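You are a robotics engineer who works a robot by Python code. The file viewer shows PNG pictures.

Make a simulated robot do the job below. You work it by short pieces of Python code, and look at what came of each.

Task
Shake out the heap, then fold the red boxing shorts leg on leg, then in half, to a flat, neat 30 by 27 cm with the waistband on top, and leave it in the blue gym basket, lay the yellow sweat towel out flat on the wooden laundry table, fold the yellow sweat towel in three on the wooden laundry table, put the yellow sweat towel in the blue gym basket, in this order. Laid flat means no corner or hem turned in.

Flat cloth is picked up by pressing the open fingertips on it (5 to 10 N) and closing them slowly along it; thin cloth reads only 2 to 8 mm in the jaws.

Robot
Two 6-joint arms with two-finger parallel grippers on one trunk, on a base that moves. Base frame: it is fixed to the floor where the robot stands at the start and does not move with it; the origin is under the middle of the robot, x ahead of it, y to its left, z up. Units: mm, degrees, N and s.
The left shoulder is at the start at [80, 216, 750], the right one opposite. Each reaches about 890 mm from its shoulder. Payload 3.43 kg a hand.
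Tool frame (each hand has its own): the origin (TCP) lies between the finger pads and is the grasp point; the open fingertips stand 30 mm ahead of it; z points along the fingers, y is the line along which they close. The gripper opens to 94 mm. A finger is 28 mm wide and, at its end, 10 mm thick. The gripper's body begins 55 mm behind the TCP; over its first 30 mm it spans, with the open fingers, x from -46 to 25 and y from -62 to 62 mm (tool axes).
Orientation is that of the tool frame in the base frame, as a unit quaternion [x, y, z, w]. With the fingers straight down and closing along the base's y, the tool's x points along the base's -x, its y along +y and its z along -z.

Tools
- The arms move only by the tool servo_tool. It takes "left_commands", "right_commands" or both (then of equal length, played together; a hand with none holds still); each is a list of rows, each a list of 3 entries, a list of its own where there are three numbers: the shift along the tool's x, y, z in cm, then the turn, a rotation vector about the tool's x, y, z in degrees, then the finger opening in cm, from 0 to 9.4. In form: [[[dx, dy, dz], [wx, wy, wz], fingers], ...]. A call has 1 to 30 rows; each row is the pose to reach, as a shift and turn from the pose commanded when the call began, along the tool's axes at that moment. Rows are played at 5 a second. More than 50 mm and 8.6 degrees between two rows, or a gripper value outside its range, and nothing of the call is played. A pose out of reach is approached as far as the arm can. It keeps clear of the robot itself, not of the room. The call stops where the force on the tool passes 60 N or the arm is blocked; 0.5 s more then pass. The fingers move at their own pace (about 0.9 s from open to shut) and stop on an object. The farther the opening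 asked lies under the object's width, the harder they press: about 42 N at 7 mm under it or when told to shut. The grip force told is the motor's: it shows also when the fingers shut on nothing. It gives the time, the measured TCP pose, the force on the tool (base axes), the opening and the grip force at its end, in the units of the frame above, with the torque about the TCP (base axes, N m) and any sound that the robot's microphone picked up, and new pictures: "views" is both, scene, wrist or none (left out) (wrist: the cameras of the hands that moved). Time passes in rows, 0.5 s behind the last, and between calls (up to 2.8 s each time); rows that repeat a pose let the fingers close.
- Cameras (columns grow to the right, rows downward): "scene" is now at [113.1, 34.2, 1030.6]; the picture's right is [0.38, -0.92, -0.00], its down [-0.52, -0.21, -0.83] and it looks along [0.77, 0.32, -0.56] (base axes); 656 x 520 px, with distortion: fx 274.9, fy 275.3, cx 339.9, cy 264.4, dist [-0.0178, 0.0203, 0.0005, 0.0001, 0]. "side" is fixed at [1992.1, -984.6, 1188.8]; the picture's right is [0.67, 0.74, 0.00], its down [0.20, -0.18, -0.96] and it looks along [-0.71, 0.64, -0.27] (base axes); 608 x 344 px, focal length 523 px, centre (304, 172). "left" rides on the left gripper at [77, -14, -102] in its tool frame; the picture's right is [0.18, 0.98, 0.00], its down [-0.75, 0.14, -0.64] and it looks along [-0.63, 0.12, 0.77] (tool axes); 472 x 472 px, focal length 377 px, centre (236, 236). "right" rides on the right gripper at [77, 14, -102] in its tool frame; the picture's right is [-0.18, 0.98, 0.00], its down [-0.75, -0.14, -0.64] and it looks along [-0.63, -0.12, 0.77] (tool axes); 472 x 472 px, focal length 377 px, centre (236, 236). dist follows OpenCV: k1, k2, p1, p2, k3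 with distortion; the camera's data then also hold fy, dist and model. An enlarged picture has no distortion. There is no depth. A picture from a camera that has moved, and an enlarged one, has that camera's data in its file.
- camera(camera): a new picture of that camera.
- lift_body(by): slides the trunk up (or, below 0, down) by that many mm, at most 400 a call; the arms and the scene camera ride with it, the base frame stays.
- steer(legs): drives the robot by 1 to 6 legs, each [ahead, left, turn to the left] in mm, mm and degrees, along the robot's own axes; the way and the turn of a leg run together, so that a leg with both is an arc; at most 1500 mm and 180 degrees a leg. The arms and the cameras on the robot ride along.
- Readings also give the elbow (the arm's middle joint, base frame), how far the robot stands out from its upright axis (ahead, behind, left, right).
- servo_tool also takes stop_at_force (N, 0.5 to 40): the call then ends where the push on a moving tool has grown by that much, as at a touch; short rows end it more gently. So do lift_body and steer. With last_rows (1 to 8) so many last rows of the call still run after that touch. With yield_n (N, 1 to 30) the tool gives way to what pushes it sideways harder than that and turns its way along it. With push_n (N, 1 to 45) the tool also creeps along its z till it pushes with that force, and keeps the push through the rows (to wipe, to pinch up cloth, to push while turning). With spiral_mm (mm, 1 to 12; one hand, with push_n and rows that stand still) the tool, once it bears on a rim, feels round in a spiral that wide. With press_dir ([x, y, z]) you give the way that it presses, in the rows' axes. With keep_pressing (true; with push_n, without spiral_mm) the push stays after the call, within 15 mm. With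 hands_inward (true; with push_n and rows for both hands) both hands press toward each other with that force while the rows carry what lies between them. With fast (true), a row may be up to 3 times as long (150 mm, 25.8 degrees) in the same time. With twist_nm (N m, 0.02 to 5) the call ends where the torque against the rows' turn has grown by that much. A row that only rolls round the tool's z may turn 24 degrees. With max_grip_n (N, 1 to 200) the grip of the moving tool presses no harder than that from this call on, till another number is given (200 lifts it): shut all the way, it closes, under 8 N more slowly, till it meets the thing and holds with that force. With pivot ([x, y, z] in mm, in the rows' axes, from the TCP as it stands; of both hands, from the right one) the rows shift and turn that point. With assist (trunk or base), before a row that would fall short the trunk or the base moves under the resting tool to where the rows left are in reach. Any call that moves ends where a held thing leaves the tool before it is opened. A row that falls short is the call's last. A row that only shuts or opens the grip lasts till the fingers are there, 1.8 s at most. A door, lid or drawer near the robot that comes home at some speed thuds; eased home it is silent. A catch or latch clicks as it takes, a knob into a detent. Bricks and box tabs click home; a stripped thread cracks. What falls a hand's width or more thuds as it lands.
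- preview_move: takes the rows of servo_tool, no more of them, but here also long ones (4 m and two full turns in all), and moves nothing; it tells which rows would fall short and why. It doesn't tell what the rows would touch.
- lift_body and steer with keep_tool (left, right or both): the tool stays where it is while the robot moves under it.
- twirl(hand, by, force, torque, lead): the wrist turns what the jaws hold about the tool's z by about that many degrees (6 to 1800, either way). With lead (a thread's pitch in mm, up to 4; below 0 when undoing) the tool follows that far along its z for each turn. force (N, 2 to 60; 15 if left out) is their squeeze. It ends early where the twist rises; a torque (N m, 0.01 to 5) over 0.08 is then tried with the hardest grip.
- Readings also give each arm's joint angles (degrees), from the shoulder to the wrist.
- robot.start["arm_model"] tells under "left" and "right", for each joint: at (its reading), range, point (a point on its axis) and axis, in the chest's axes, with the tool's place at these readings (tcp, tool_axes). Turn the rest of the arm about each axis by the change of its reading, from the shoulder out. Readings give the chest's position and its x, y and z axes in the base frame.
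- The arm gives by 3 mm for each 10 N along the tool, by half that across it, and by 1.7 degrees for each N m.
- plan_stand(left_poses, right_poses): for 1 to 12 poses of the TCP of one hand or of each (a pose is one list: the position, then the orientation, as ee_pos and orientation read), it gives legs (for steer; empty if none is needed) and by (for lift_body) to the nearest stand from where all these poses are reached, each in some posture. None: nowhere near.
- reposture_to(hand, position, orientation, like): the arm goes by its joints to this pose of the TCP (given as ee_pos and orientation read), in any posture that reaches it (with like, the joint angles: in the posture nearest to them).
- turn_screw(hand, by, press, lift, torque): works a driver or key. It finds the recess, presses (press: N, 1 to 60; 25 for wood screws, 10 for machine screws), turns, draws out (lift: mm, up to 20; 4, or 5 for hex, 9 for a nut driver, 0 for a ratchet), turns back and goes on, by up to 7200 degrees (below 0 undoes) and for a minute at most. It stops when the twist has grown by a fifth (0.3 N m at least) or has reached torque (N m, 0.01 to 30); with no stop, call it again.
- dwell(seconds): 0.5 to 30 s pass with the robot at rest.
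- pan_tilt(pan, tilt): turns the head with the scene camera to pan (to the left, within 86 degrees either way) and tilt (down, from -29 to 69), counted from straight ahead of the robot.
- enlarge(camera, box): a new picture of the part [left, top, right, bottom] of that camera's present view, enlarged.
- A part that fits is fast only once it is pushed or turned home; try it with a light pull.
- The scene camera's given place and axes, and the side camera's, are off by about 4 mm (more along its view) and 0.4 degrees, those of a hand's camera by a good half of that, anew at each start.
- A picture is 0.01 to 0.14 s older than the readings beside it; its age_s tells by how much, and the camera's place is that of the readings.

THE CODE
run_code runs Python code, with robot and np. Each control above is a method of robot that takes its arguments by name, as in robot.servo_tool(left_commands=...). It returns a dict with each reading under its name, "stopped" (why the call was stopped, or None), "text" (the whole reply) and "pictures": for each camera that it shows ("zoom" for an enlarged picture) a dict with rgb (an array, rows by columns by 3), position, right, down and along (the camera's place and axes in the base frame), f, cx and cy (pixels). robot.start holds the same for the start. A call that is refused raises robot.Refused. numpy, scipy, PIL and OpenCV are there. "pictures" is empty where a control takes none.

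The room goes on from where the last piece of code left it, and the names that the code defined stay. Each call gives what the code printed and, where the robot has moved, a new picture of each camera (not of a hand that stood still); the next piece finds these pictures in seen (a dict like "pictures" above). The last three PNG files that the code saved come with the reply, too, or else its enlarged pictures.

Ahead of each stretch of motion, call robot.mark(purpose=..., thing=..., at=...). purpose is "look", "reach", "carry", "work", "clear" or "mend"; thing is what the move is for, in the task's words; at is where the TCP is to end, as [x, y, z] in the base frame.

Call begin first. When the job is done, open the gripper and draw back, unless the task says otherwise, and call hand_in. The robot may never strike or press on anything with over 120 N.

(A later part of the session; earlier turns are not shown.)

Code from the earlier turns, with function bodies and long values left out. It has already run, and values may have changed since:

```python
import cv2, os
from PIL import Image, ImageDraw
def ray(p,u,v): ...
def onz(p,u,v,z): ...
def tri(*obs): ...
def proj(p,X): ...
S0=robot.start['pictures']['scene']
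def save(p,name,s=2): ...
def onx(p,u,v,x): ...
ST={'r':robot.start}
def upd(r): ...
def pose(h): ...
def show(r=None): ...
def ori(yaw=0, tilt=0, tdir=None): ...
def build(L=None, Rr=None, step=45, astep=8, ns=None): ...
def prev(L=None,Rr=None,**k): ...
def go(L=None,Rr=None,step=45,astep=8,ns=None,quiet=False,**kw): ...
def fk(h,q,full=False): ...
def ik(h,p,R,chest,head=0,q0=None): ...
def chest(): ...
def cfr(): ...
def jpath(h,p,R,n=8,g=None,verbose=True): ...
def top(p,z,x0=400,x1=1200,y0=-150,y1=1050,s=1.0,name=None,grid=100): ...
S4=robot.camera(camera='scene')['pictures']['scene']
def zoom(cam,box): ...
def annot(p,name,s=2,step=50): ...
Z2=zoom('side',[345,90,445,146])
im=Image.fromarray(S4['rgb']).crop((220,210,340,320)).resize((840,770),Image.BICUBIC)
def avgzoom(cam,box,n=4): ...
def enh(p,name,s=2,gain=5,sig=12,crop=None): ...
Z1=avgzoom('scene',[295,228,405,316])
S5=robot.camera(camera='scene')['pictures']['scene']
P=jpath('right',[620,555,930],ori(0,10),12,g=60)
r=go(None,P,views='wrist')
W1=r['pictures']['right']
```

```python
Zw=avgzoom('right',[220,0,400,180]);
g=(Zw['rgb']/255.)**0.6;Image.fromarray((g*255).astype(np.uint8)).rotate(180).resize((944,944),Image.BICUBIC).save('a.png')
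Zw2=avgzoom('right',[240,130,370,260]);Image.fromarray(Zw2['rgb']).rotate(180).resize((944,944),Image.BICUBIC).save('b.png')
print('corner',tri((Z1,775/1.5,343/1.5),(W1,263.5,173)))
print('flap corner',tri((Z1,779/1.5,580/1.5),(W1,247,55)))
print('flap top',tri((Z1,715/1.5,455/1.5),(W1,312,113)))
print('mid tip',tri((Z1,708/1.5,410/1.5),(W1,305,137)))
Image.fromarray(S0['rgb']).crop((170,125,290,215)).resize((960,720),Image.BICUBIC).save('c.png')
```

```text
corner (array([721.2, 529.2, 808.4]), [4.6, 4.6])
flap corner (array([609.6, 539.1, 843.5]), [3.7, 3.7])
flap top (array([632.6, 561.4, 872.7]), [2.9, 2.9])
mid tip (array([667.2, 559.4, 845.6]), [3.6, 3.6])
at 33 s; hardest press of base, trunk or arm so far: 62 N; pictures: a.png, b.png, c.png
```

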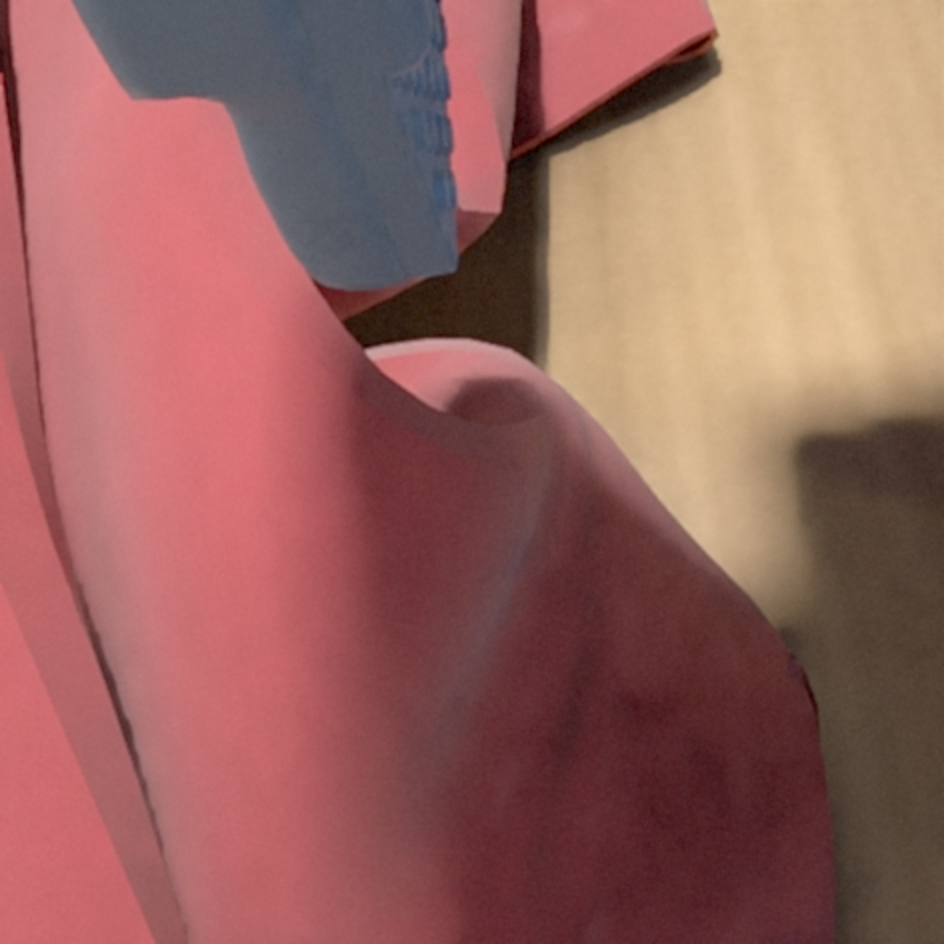

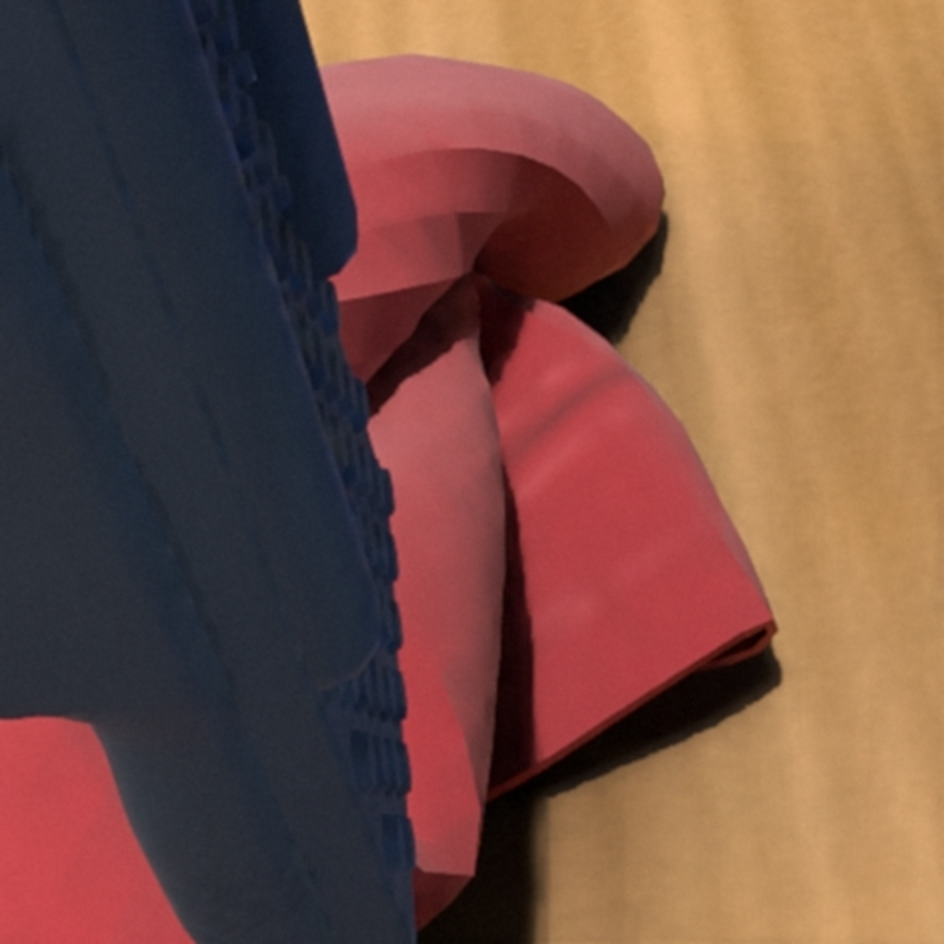

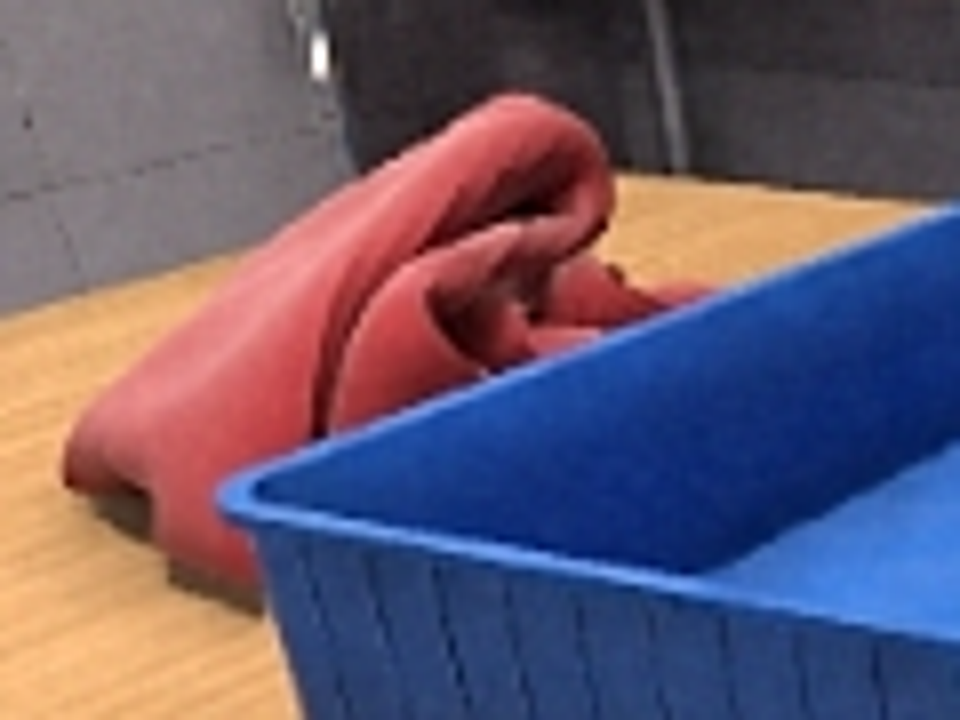

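```python
for z in (783,790,797,805): print(z,onz(Z1,775/1.5,343/1.5,z),onz(Zw2,472-775/2,472-628/2,z))
print(tri((Z1,775/1.5,343/1.5),(Zw2,472-775/2,472-628/2)))
a=top(Z1,792,660,860,470,630,4,grid=20,name='a.png');b=top(W1,792,660,860,470,630,4,grid=20,name='b.png')
def chk(h,ps,c=None,hd=None):
    c0,h0=chest();c=c0 if c is None else c;hd=h0 if hd is None else hd;q=np.array(ST['r'][h+'_joint angles'])
    for e in ps:
        q,er=ik(h,e[0],e[1],c,hd,q);print(h,np.array(e[0],float),'q',q,'err',round(er,1))
for cz in (1300,1400):
    chk('right',[([745,540,900],ori(-80,5,0)),([745,540,812],ori(-80)),([720,560,1000],ori(-85,25,0)),([680,560,1300],ori(-90,60,0))],[112,665,cz])
```

```text
783 [741.8 520.4 783. ] [742.1 531.3 783. ]
790 [737.  521.7 790. ] [735.4 531.8 790. ]
797 [732.2 523.  797. ] [728.8 532.2 797. ]
805 [726.7 524.4 805. ] [721.2 532.7 805. ]
(array([721.1, 529.1, 808.8]), [4.5, 4.5])
right [745. 540. 900.] q [  -9.6   34.1    0.    77.6   -0.9 -106.8   89.3] err 0.0
right [745. 540. 812.] q [ -9.3  35.5   0.   59.3  -0.  -94.9  89.3] err 0.0
right [ 720.  560. 1000.] q [ -14.1   27.2    0.   106.1   -6.2 -108.9   95.8] err 0.0
right [ 680.  560. 1300.] q [ -20.    45.3    0.   132.1  -20.  -115.    90.8] err 17.9
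right [745. 540. 900.] q [ -9.6  31.9   0.   63.3  -0.8 -90.3  89.6] err 0.0
right [745. 540. 812.] q [ -9.3  43.2   0.   26.5  -0.  -69.8  89.3] err 0.0
right [ 720.  560. 1000.] q [-14.1  19.6   0.   98.   -5.9 -93.3  97.4] err 0.0
right [ 680.  560. 1300.] q [ -19.6   30.     0.   135.3  -17.6 -106.    95.1] err 0.0
at 33 s; hardest press of base, trunk or arm so far: 62 N; pictures: a.png, b.png
```

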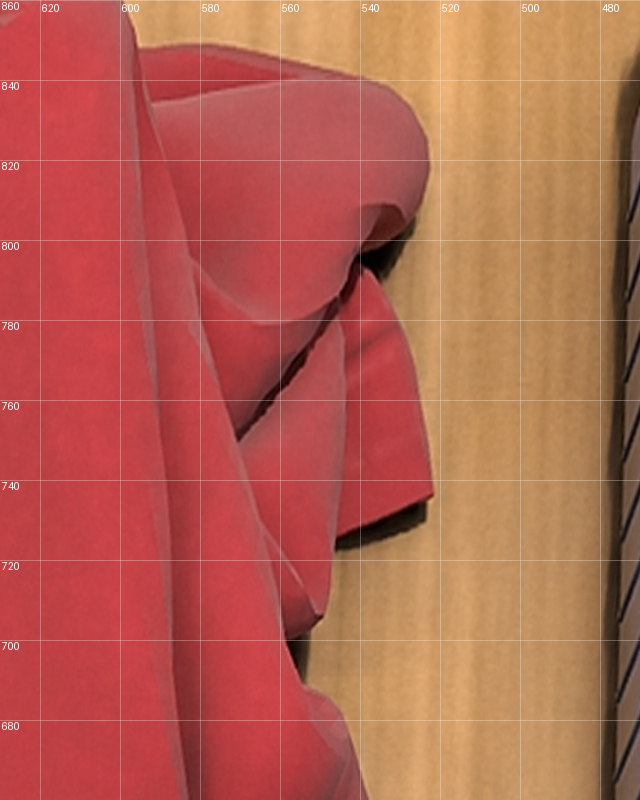

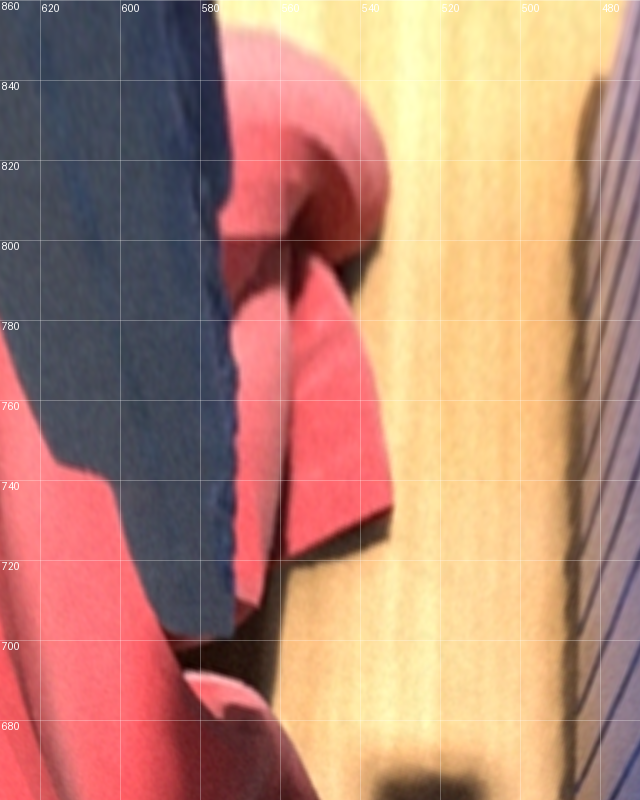

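```python
robot.mark(purpose='reach',thing='red boxing shorts',at=[741,546,815])
r=upd(robot.lift_body(by=80));assert not r['stopped']
P=[([700,538,965],ori(65,8,0),50),([738,544,915],ori(100),46),([741,546,850],ori(100),46)]
chk('right',P)
r=go(None,P,views='both')
W2=r['pictures']['right'];save(W2,'a.png',2)
```

```text
right [700. 538. 965.] q [ -10.5   24.5    0.    90.6   -1.5 -107.2  -55. ] err 0.0
right [738. 544. 915.] q [ -9.9  34.2   0.   65.5  -0.  -99.8 -90.1] err 0.0
right [741. 546. 850.] q [-10.   35.8   0.   51.1  -0.  -86.9 -90. ] err 0.0
t 37.8 stopped None base [111.7, 667.7, 0.0] chest [112.9, 665.0, 1381.2]
  left [391.7, 1185.2, 1038.1] z [0.37, 0.44, -0.82] y [-0.76, 0.64, -0.0] F [0.3, -2.5, -1.2] grip 94.0 0.1 q [60.0, -7.4, 0.0, 140.3, 6.0, -98.4, -7.5]
  right [741.7, 545.6, 851.3] z [0.0, -0.0, -1.0] y [-0.98, -0.18, 0.0] F [-1.6, -0.6, -0.9] grip 45.6 0.0 q [-9.9, 35.6, 0.0, 51.8, -0.1, -87.3, -90.2]
at 38 s; hardest press of base, trunk or arm so far: 62 N; pictures: scene, right, left, side, a.png
```

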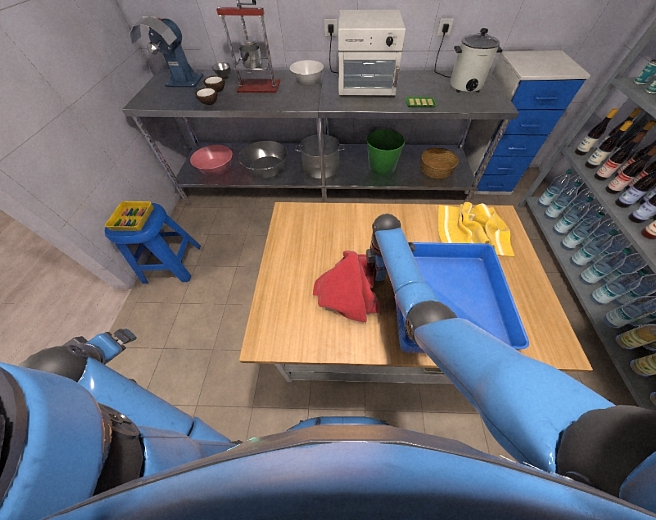

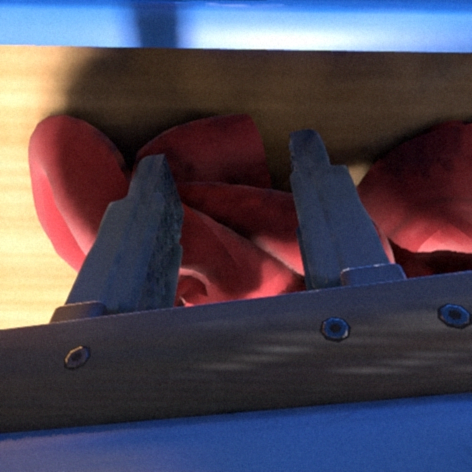

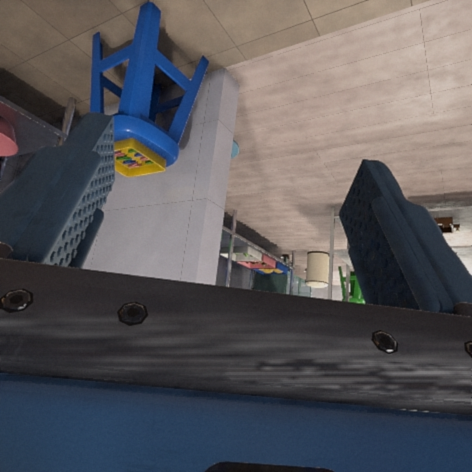

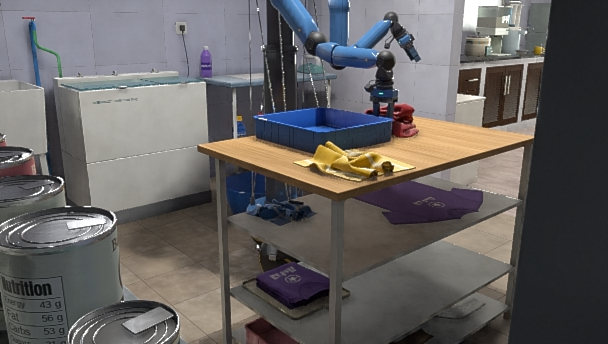

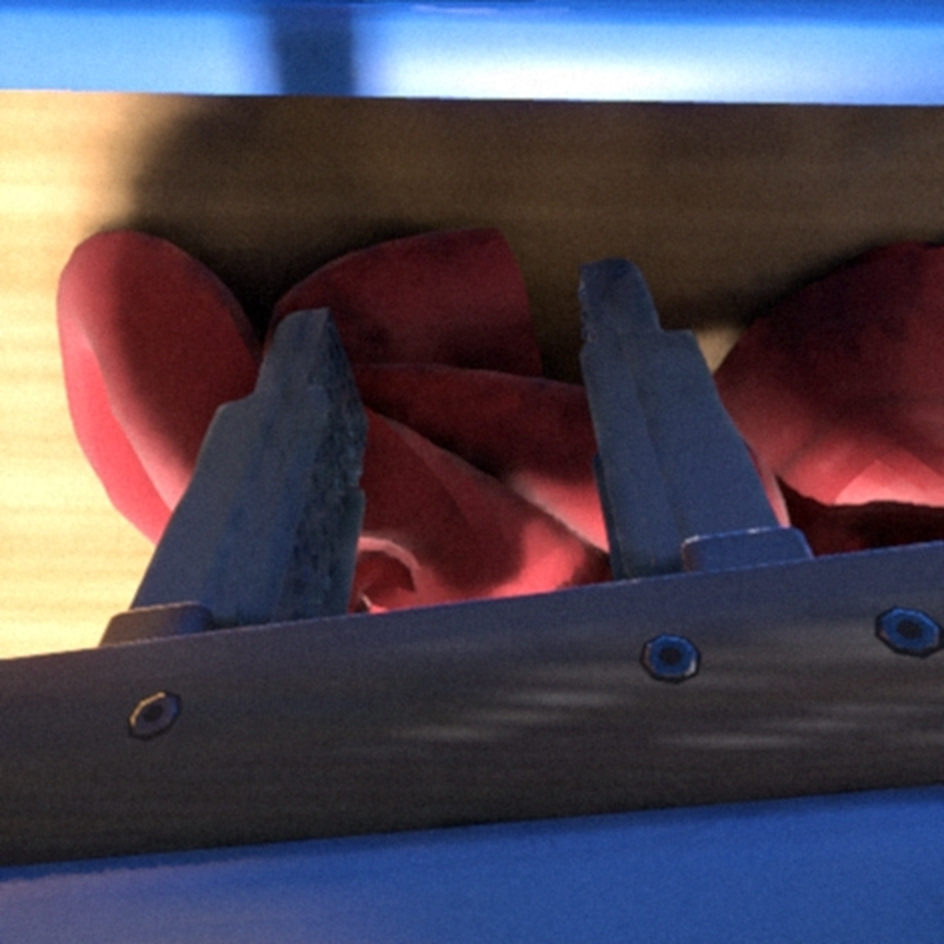

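```python
print('corner',tri((W2,249,114.5),(Zw2,472-775/2,472-628/2)))
for z in (790,800,810,820): print(z,onz(W2,225,184,z),onz(Zw2,472-500/2,472-500/2,z))
def drawfingers(p,pos,R,w,name,s=2):
    im=Image.fromarray(p['rgb']).resize((p['rgb'].shape[1]*s,p['rgb'].shape[0]*s),Image.LANCZOS);d=ImageDraw.Draw(im)
    for sg in(1,-1):
        c=[np.array(pos)+R.apply([x,sg*y,30]) for x,y in((-12,w/2),(12,w/2),(12,w/2+10),(-12,w/2+10),(-12,w/2))]
        d.line([tuple(u) for u in (proj(p,c)+.5)*s],fill='lime',width=1)
    im.save(name)
drawfingers(W2,[741,546,818],ori(100),46,'a.png')
```

```text
corner (array([736.2, 532.3, 789.8]), [0.7, 0.7])
790 [748.1 569.  790. ] [763.5 558.8 790. ]
800 [747.7 562.8 800. ] [752.8 558.2 800. ]
810 [747.3 556.6 810. ] [742.  557.5 810. ]
820 [746.9 550.3 820. ] [731.3 556.9 820. ]
at 38 s; hardest press of base, trunk or arm so far: 62 N; pictures: a.png
```

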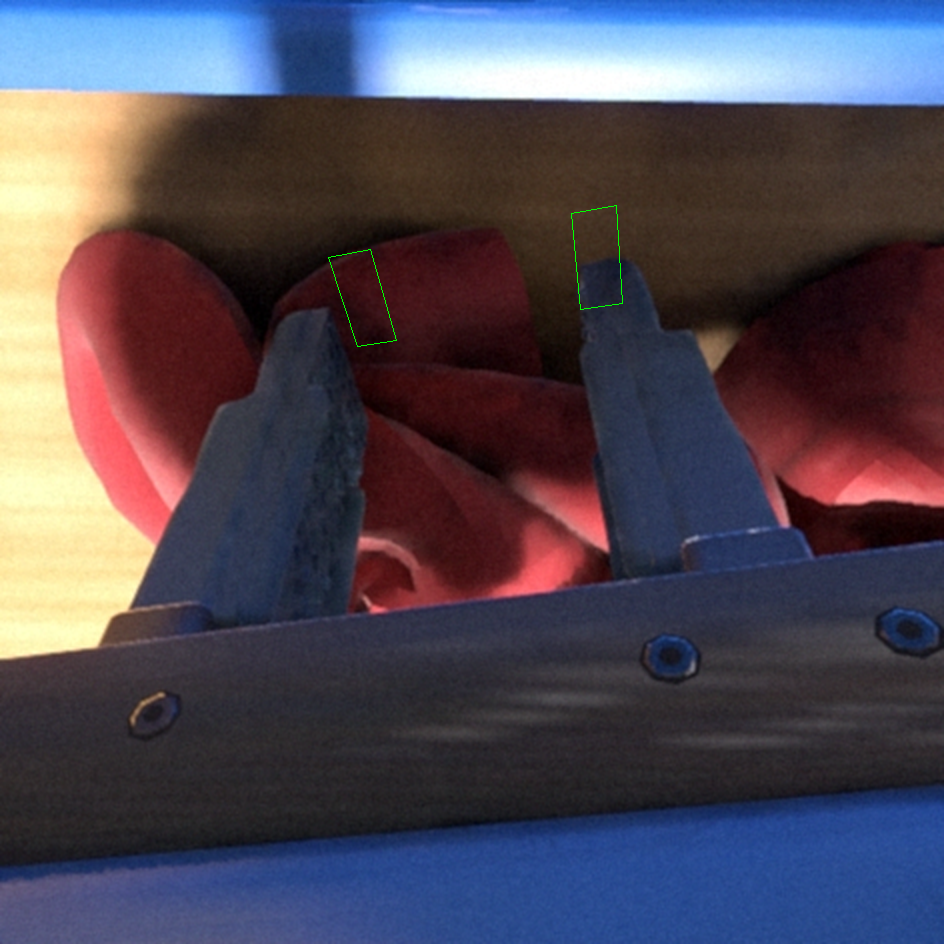

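```python
robot.mark(purpose='reach',thing='red boxing shorts',at=[746,544,813])
r=go(None,[([746,543.5,828],ori(100),44),([746,543.5,806],ori(100),44)],step=11,stop_at_force=6)
print(r['text'][-300:])
if r['stopped']:
    r=go(None,[(None,None,0),(None,None,0)],ns=[7,1],push_n=6,views='wrist')
```

```text
t 40.3 stopped stopped in row 5 (right hand): the force on the tool changed by as much as was asked; the commanded pose now lies on the row's line, as far along as the tool got base [111.9, 667.7, 0.0] chest [113.1, 665.1, 1381.1]
  left [391.8, 1185.3, 1038.0] z [0.37, 0.44, -0.82] y [-0.76, 0.64, -0.0] F [0.3, -2.9, 0.5] grip 94.0 0.1 q [60.0, -7.4, 0.0, 140.3, 6.0, -98.4, -7.5]
  right [746.9, 543.2, 813.7] z [0.0, -0.0, -1.0] y [-0.99, -0.17, -0.0] F [-0.5, -0.7, -0.1] grip 42.8 0.0 q [-9.5, 39.5, 0.0, 37.9, -0.1, -77.1, -90.0]
  >> stopped in row 5 (right hand): the force on the tool changed by as much as was asked; the commanded pose now lies on the row's line, as far along as the tool got
.0023, 1.0, -0.0001], [0.0005, 0.0001, 1.0]]
head pan, tilt: [-0.1, 55.1]
hardest press of base, trunk or arm so far: 62 N
stops so far: 3
stopped in row 5 (right hand): the force on the tool changed by as much as was asked; the commanded pose now lies on the row's line, as far along as the tool got
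t 42.9 stopped None base [111.7, 667.7, 0.0] chest [111.8, 665.4, 1381.2]
  left [390.8, 1185.4, 1038.2] z [0.37, 0.44, -0.82] y [-0.77, 0.64, -0.0] F [-0.5, -3.2, 0.7] grip 94.0 0.0 q [60.0, -7.4, 0.0, 140.3, 6.0, -98.4, -7.5]
  right [747.2, 543.5, 813.3] z [0.01, 0.0, -1.0] y [-0.99, -0.17, -0.01] F [1.9, 0.7, 4.4] grip 9.2 41.9 q [-9.5, 39.6, 0.0, 37.4, 0.0, -76.5, -90.1]
at 43 s; hardest press of base, trunk or arm so far: 62 N; pictures: scene, right, side
```

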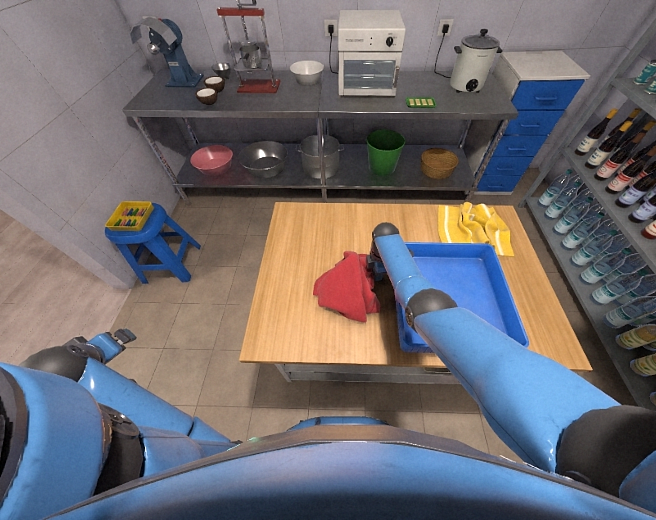

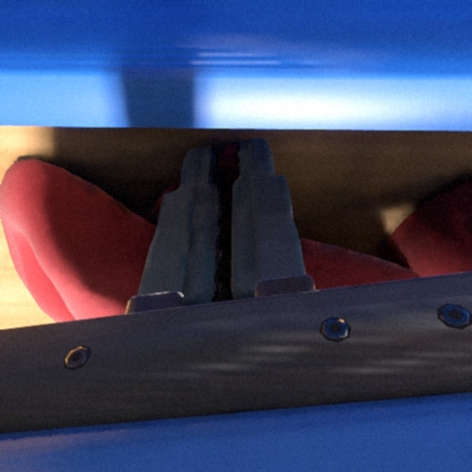

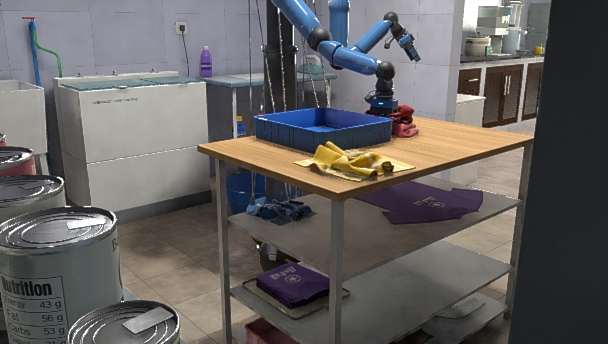

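```python
robot.mark(purpose='work',thing='red boxing shorts',at=[700,600,1380])
P=[([747,548,900],ori(98),None),([740,575,1050],ori(95,20,10),None),([720,595,1230],ori(90,45,10),None),([700,600,1380],ori(90,68,10),None)]
chk('right',P)
r=go(None,P,step=[30,40,40,40],views='both')
Za=zoom('scene',[250,110,470,330]);save(Za,'a.png',1.5)
Zb=zoom('side',[280,0,520,160]);save(Zb,'b.png',1.5)
```

```text
right [747. 548. 900.] q [-10.   36.3   0.   59.3  -0.  -95.6 -88. ] err 0.0
right [ 740.  575. 1050.] q [ -13.3   30.1    0.    95.9   -1.2 -106.   -82.2] err 0.0
right [ 720.  595. 1230.] q [ -17.3   34.4    0.   120.4   -5.5 -110.   -76.7] err 0.0
right [ 700.  600. 1380.] q [ -20.1   43.5    0.   131.3   -9.7 -106.9  -79. ] err 0.0
t 46.7 stopped None base [111.7, 667.7, 0.0] chest [113.0, 664.9, 1381.2]
  left [391.7, 1185.1, 1038.1] z [0.37, 0.44, -0.82] y [-0.76, 0.64, -0.0] F [-0.6, -2.1, -0.3] grip 94.0 0.0 q [60.0, -7.4, 0.0, 140.3, 6.0, -98.4, -7.5]
  right [702.7, 601.1, 1376.3] z [0.91, 0.16, -0.39] y [-0.4, 0.1, -0.91] F [0.0, -0.1, -3.3] grip 8.8 41.5 q [-20.2, 43.5, 0.0, 130.9, -10.1, -107.2, -79.2]
at 47 s; hardest press of base, trunk or arm so far: 62 N; pictures: scene, right, side, a.png, b.png
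```

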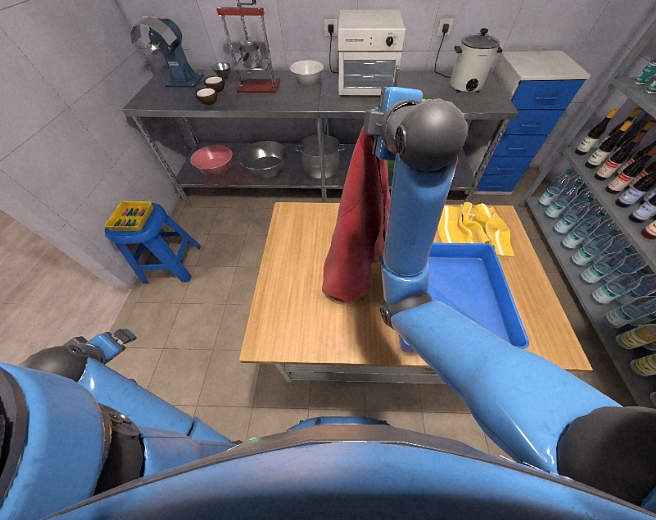

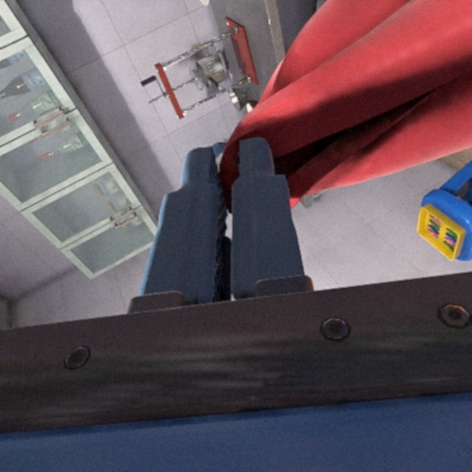

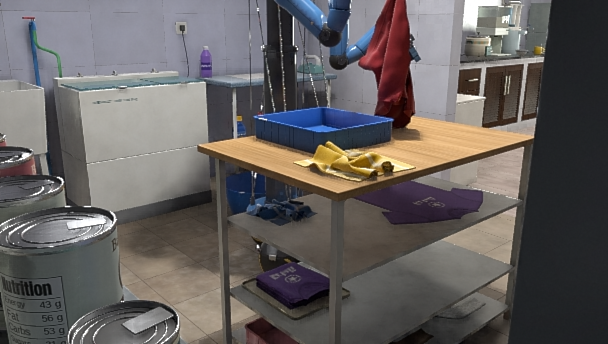

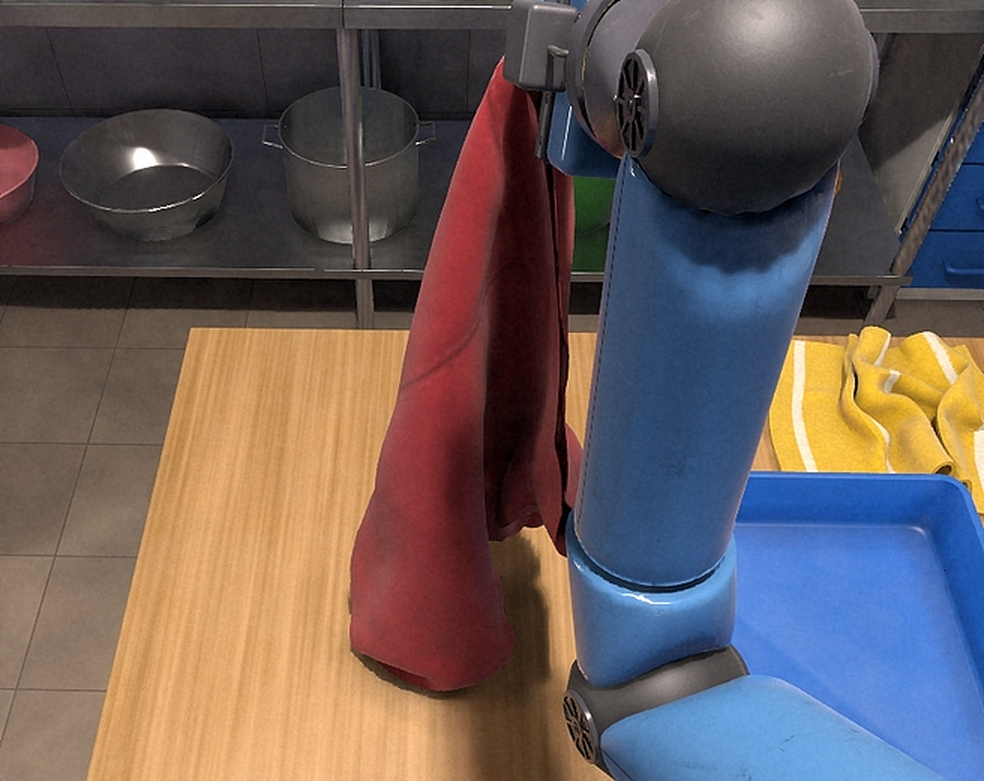

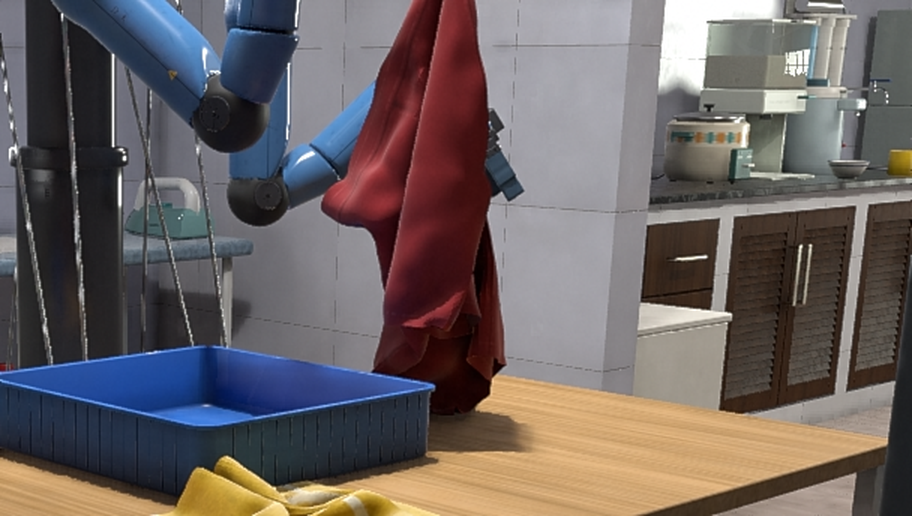

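```python
def bright(p,name,s=2,gam=0.6,rot=0):
    g=(p['rgb']/255.)**gam;im=Image.fromarray((g*255).astype(np.uint8));im=im.rotate(rot,expand=True);im.resize((int(im.width*s),int(im.height*s)),Image.BICUBIC).save(name)
Zb1=avgzoom('side',[335,0,445,70]);Zb2=avgzoom('side',[335,65,445,135])
im=np.vstack([Zb1['rgb'],Zb2['rgb']]);bright({'rgb':im},'a.png',1.7)
Za1=avgzoom('scene',[305,120,420,220]);bright(Za1,'b.png',1.7)
Za2=avgzoom('scene',[305,210,420,310]);bright(Za2,'c.png',1.7)
print(Zb1['rgb'].shape,Za1['rgb'].shape)
```

```text
(344, 608, 3) (521, 656, 3)
at 51 s; hardest press of base, trunk or arm so far: 62 N; pictures: a.png, b.png, c.png
```

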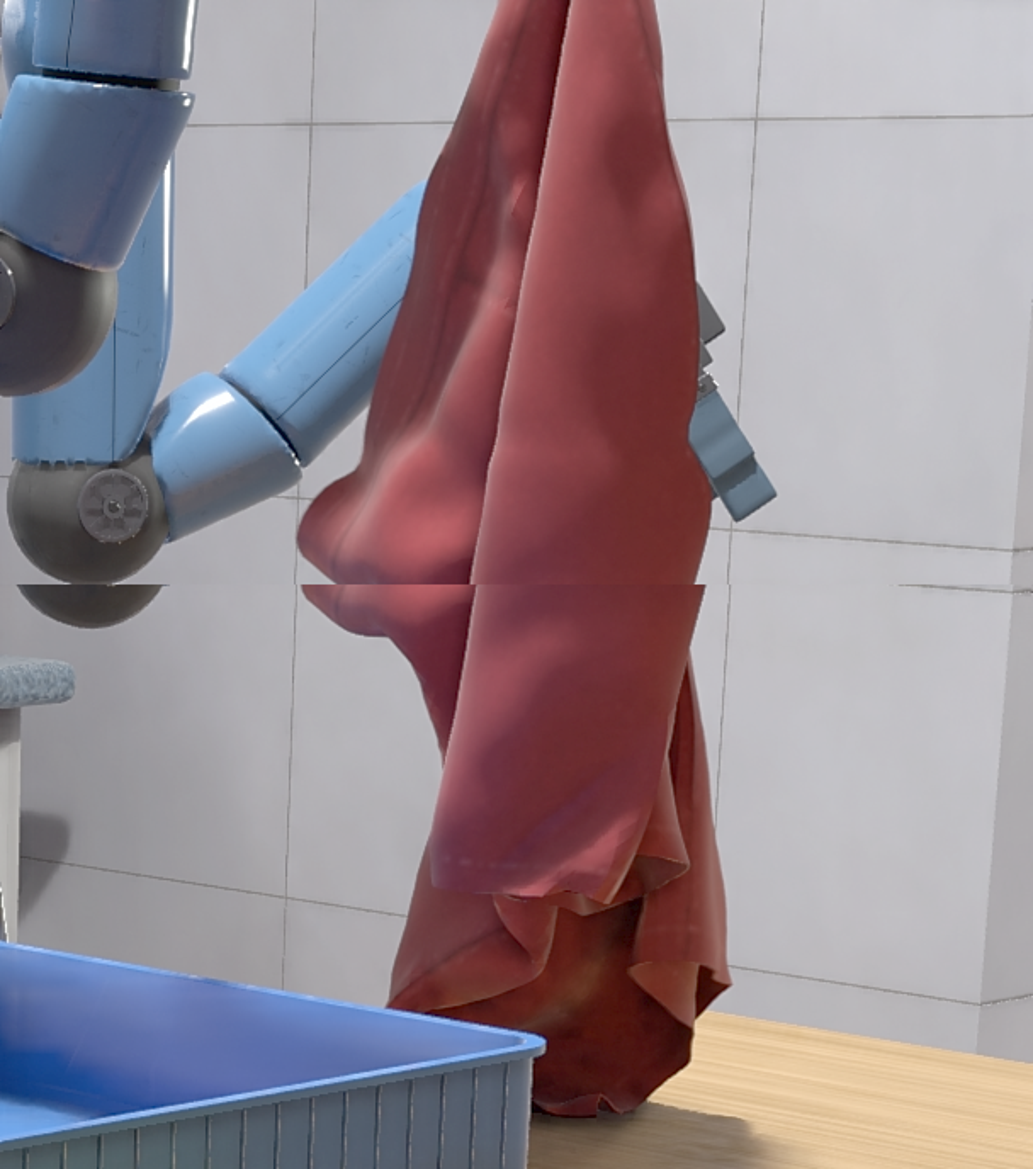

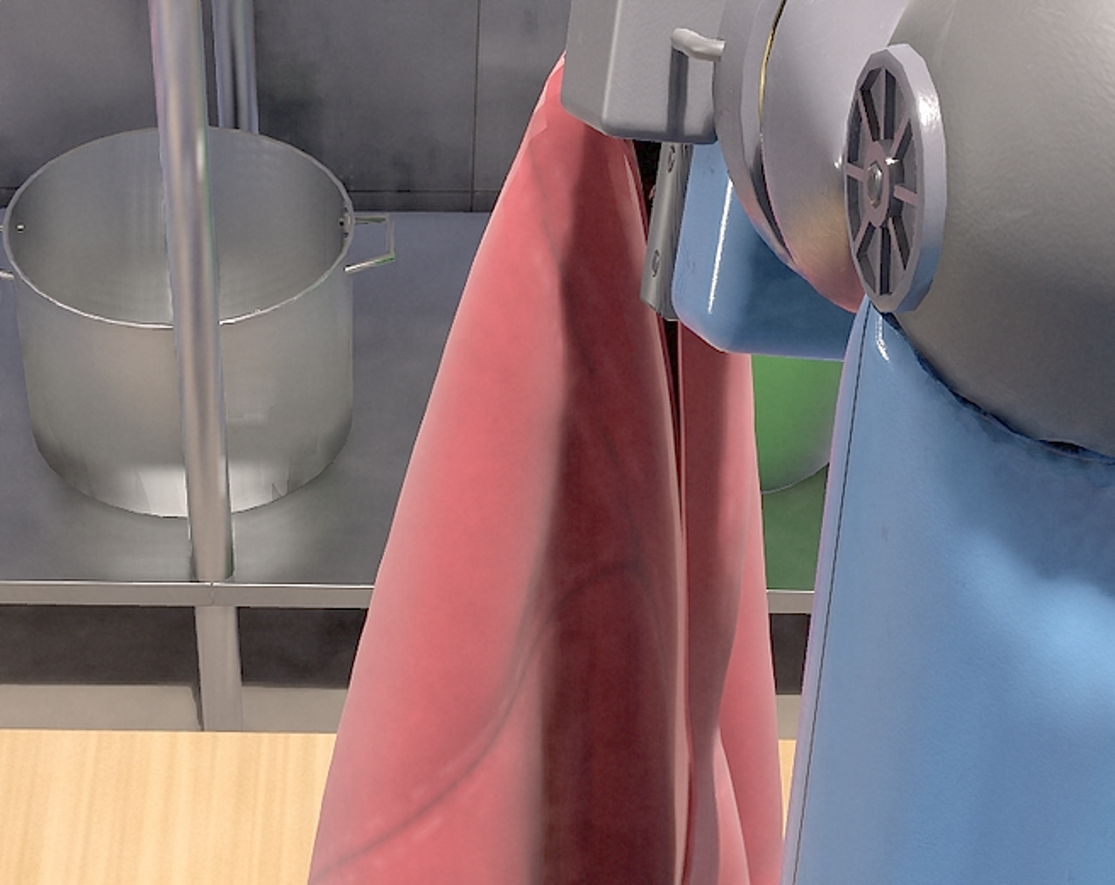

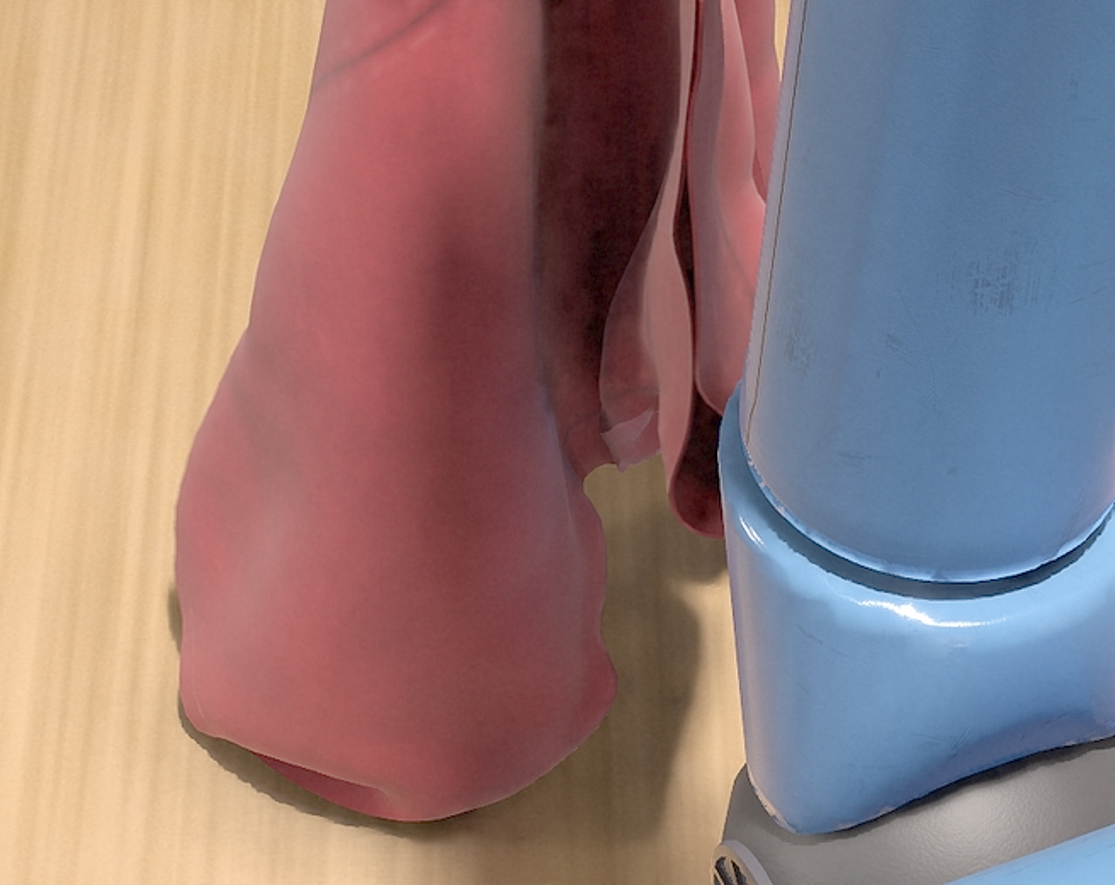

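```python
print(ST['r']['right_elbow'],ST['r']['left_elbow'])
print('corner',tri((Zb1,303/1.7,548/1.7),(Za2,700/1.7,530/1.7)))
for a in [(700,530),(680,500),(715,410),(680,240),(690,50)]:
    o,d=ray(Za2,a[0]/1.7,a[1]/1.7)
    print(a,[(z,(o+d*(z-o[2])/d[2]).round().tolist(),(proj(Zb1,o+d*(z-o[2])/d[2])[0]*1.7).round().tolist()) for z in (1000,1030,1060,1100,1150)])
c,hd=chest();p,R,pts=fk('right',ST['r']['right_joint angles'],True);print([(q+c).round() for q in pts])
Zr=zoom('right',[200,0,472,272]);bright(Zr,'a.png',2)
```

```text
[452.0, 545.0, 1144.0] [187.0, 872.0, 1017.0]
corner (array([ 617.7,  565.7, 1034.4]), [3.0, 3.0])
(700, 530) [(1000, [638.0, 558.0, 1000.0], [316.0, 630.0]), (1030, [618.0, 563.0, 1030.0], [293.0, 561.0]), (1060, [598.0, 568.0, 1060.0], [270.0, 492.0]), (1100, [571.0, 575.0, 1100.0], [240.0, 401.0]), (1150, [538.0, 584.0, 1150.0], [202.0, 290.0])]
(680, 500) [(1000, [649.0, 564.0, 1000.0], [343.0, 631.0]), (1030, [629.0, 568.0, 1030.0], [318.0, 561.0]), (1060, [608.0, 573.0, 1060.0], [293.0, 493.0]), (1100, [581.0, 580.0, 1100.0], [261.0, 402.0]), (1150, [546.0, 588.0, 1150.0], [222.0, 290.0])]
(715, 410) [(1000, [684.0, 550.0, 1000.0], [381.0, 638.0]), (1030, [662.0, 555.0, 1030.0], [354.0, 567.0]), (1060, [640.0, 561.0, 1060.0], [327.0, 497.0]), (1100, [610.0, 568.0, 1100.0], [292.0, 405.0]), (1150, [573.0, 577.0, 1150.0], [249.0, 291.0])]
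(680, 240) [(1000, [756.0, 555.0, 1000.0], [515.0, 649.0]), (1030, [731.0, 561.0, 1030.0], [480.0, 576.0]), (1060, [705.0, 566.0, 1060.0], [445.0, 503.0]), (1100, [671.0, 573.0, 1100.0], [400.0, 409.0]), (1150, [628.0, 581.0, 1150.0], [345.0, 293.0])]
(690, 50) [(1000, [846.0, 545.0, 1000.0], [666.0, 666.0]), (1030, [816.0, 551.0, 1030.0], [621.0, 589.0]), (1060, [786.0, 556.0, 1060.0], [577.0, 514.0]), (1100, [746.0, 564.0, 1100.0], [520.0, 415.0]), (1150, [697.0, 574.0, 1150.0], [450.0, 295.0])]
[array([ 193.,  449., 1483.]), array([ 193.,  449., 1381.]), array([ 263.,  475., 1303.]), array([ 452.,  545., 1144.]), array([ 496.,  561., 1242.]), array([ 516.,  568., 1456.]), array([ 580.,  579., 1430.])]
at 54 s; hardest press of base, trunk or arm so far: 62 N; pictures: a.png
```

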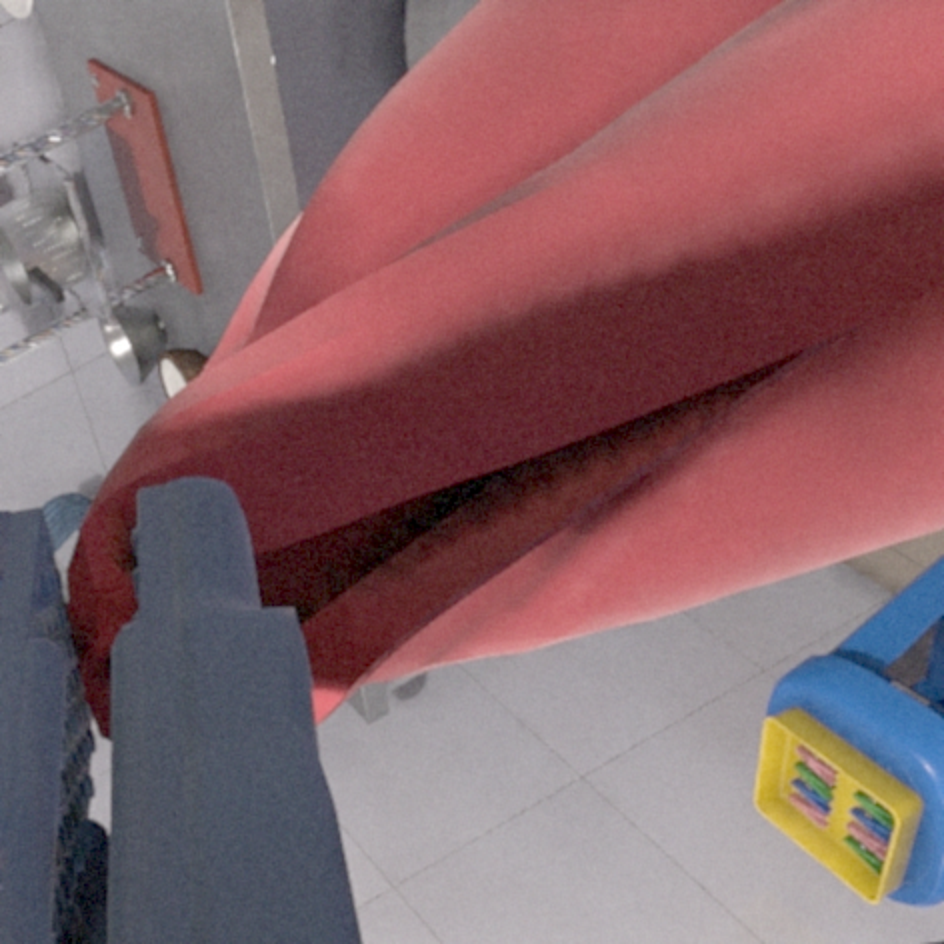

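```python
Rg=ori(-25,90);tz=Rg.apply([0,0,1])
pre=np.array([625,570,1045])-100*tz
mid=pre+[-10,130,0]
P=jpath('left',mid,ori(-15,85),12,g=80)+[(pre,Rg,80)]
for e in P[::2]:print(e[0])
chk('left',P[-1:]+[(pre+110*tz,Rg)])
prev(P)
```

```text
left q1 [-32.4 -32.    0.  130.1 -53.4 -21.8  53. ] err 0.0
[ 421.2 1171.7 1032. ]
[ 475.7 1132.7 1025.3]
[ 522.7 1075.9 1025.9]
[ 557.2  999.3 1032. ]
[ 570.   903.5 1040.1]
[ 549.8  795.9 1045.1]
[ 534.4  612.3 1045. ]
left [ 534.4  612.3 1045. ] q [-49.4 -18.5   0.  118.6 -68.9 -26.3  66.7] err 0.0
left [ 634.1  565.8 1045. ] q [-41.8  -2.1   0.  103.6 -56.5 -20.2  54.8] err 0.0
rows 20
every row is in reach
at 54 s; hardest press of base, trunk or arm so far: 62 N; pictures: scene, side
```

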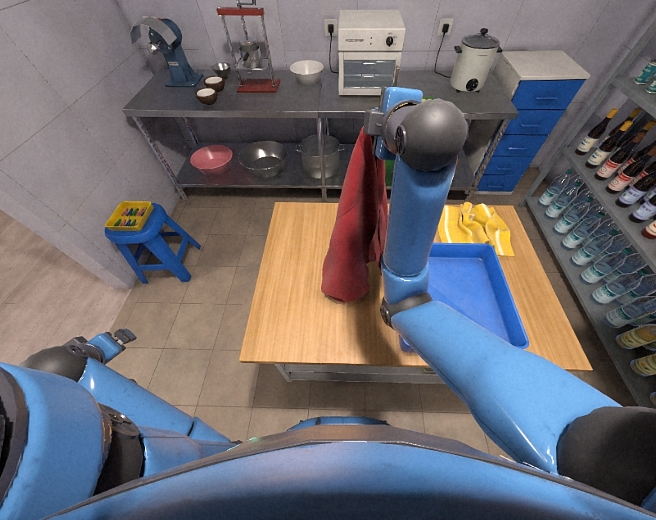

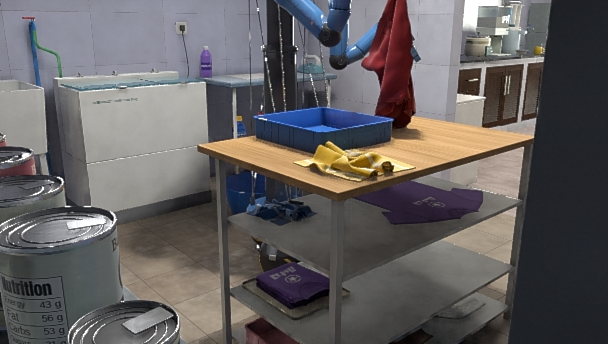

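```python
robot.mark(purpose='reach',thing='red boxing shorts',at=[632,567,1045])
r=go(P,views='both')
W3=r['pictures']['left'];bright(W3,'a.png',2,0.8,180)
Za3=zoom('scene',[320,200,430,290]);bright(Za3,'b.png',1.5)
Zb3=zoom('side',[320,20,430,90]);bright(Zb3,'c.png',1.5)
```

```text
t 58.7 stopped None base [111.7, 667.7, 0.0] chest [113.1, 664.2, 1381.2]
  left [534.4, 611.5, 1045.7] z [0.91, -0.42, 0.0] y [0.42, 0.91, 0.0] F [1.6, -1.0, 1.4] grip 80.0 0.0 q [-49.4, -18.4, 0.0, 118.6, -68.8, -26.1, 66.6]
  right [702.9, 600.4, 1376.2] z [0.91, 0.16, -0.38] y [-0.4, 0.1, -0.91] F [0.0, -2.6, -2.4] grip 8.8 41.0 q [-20.2, 43.3, 0.0, 131.0, -10.2, -106.8, -79.3]
at 60 s; hardest press of base, trunk or arm so far: 62 N; pictures: scene, left, side, a.png, b.png, c.png
```

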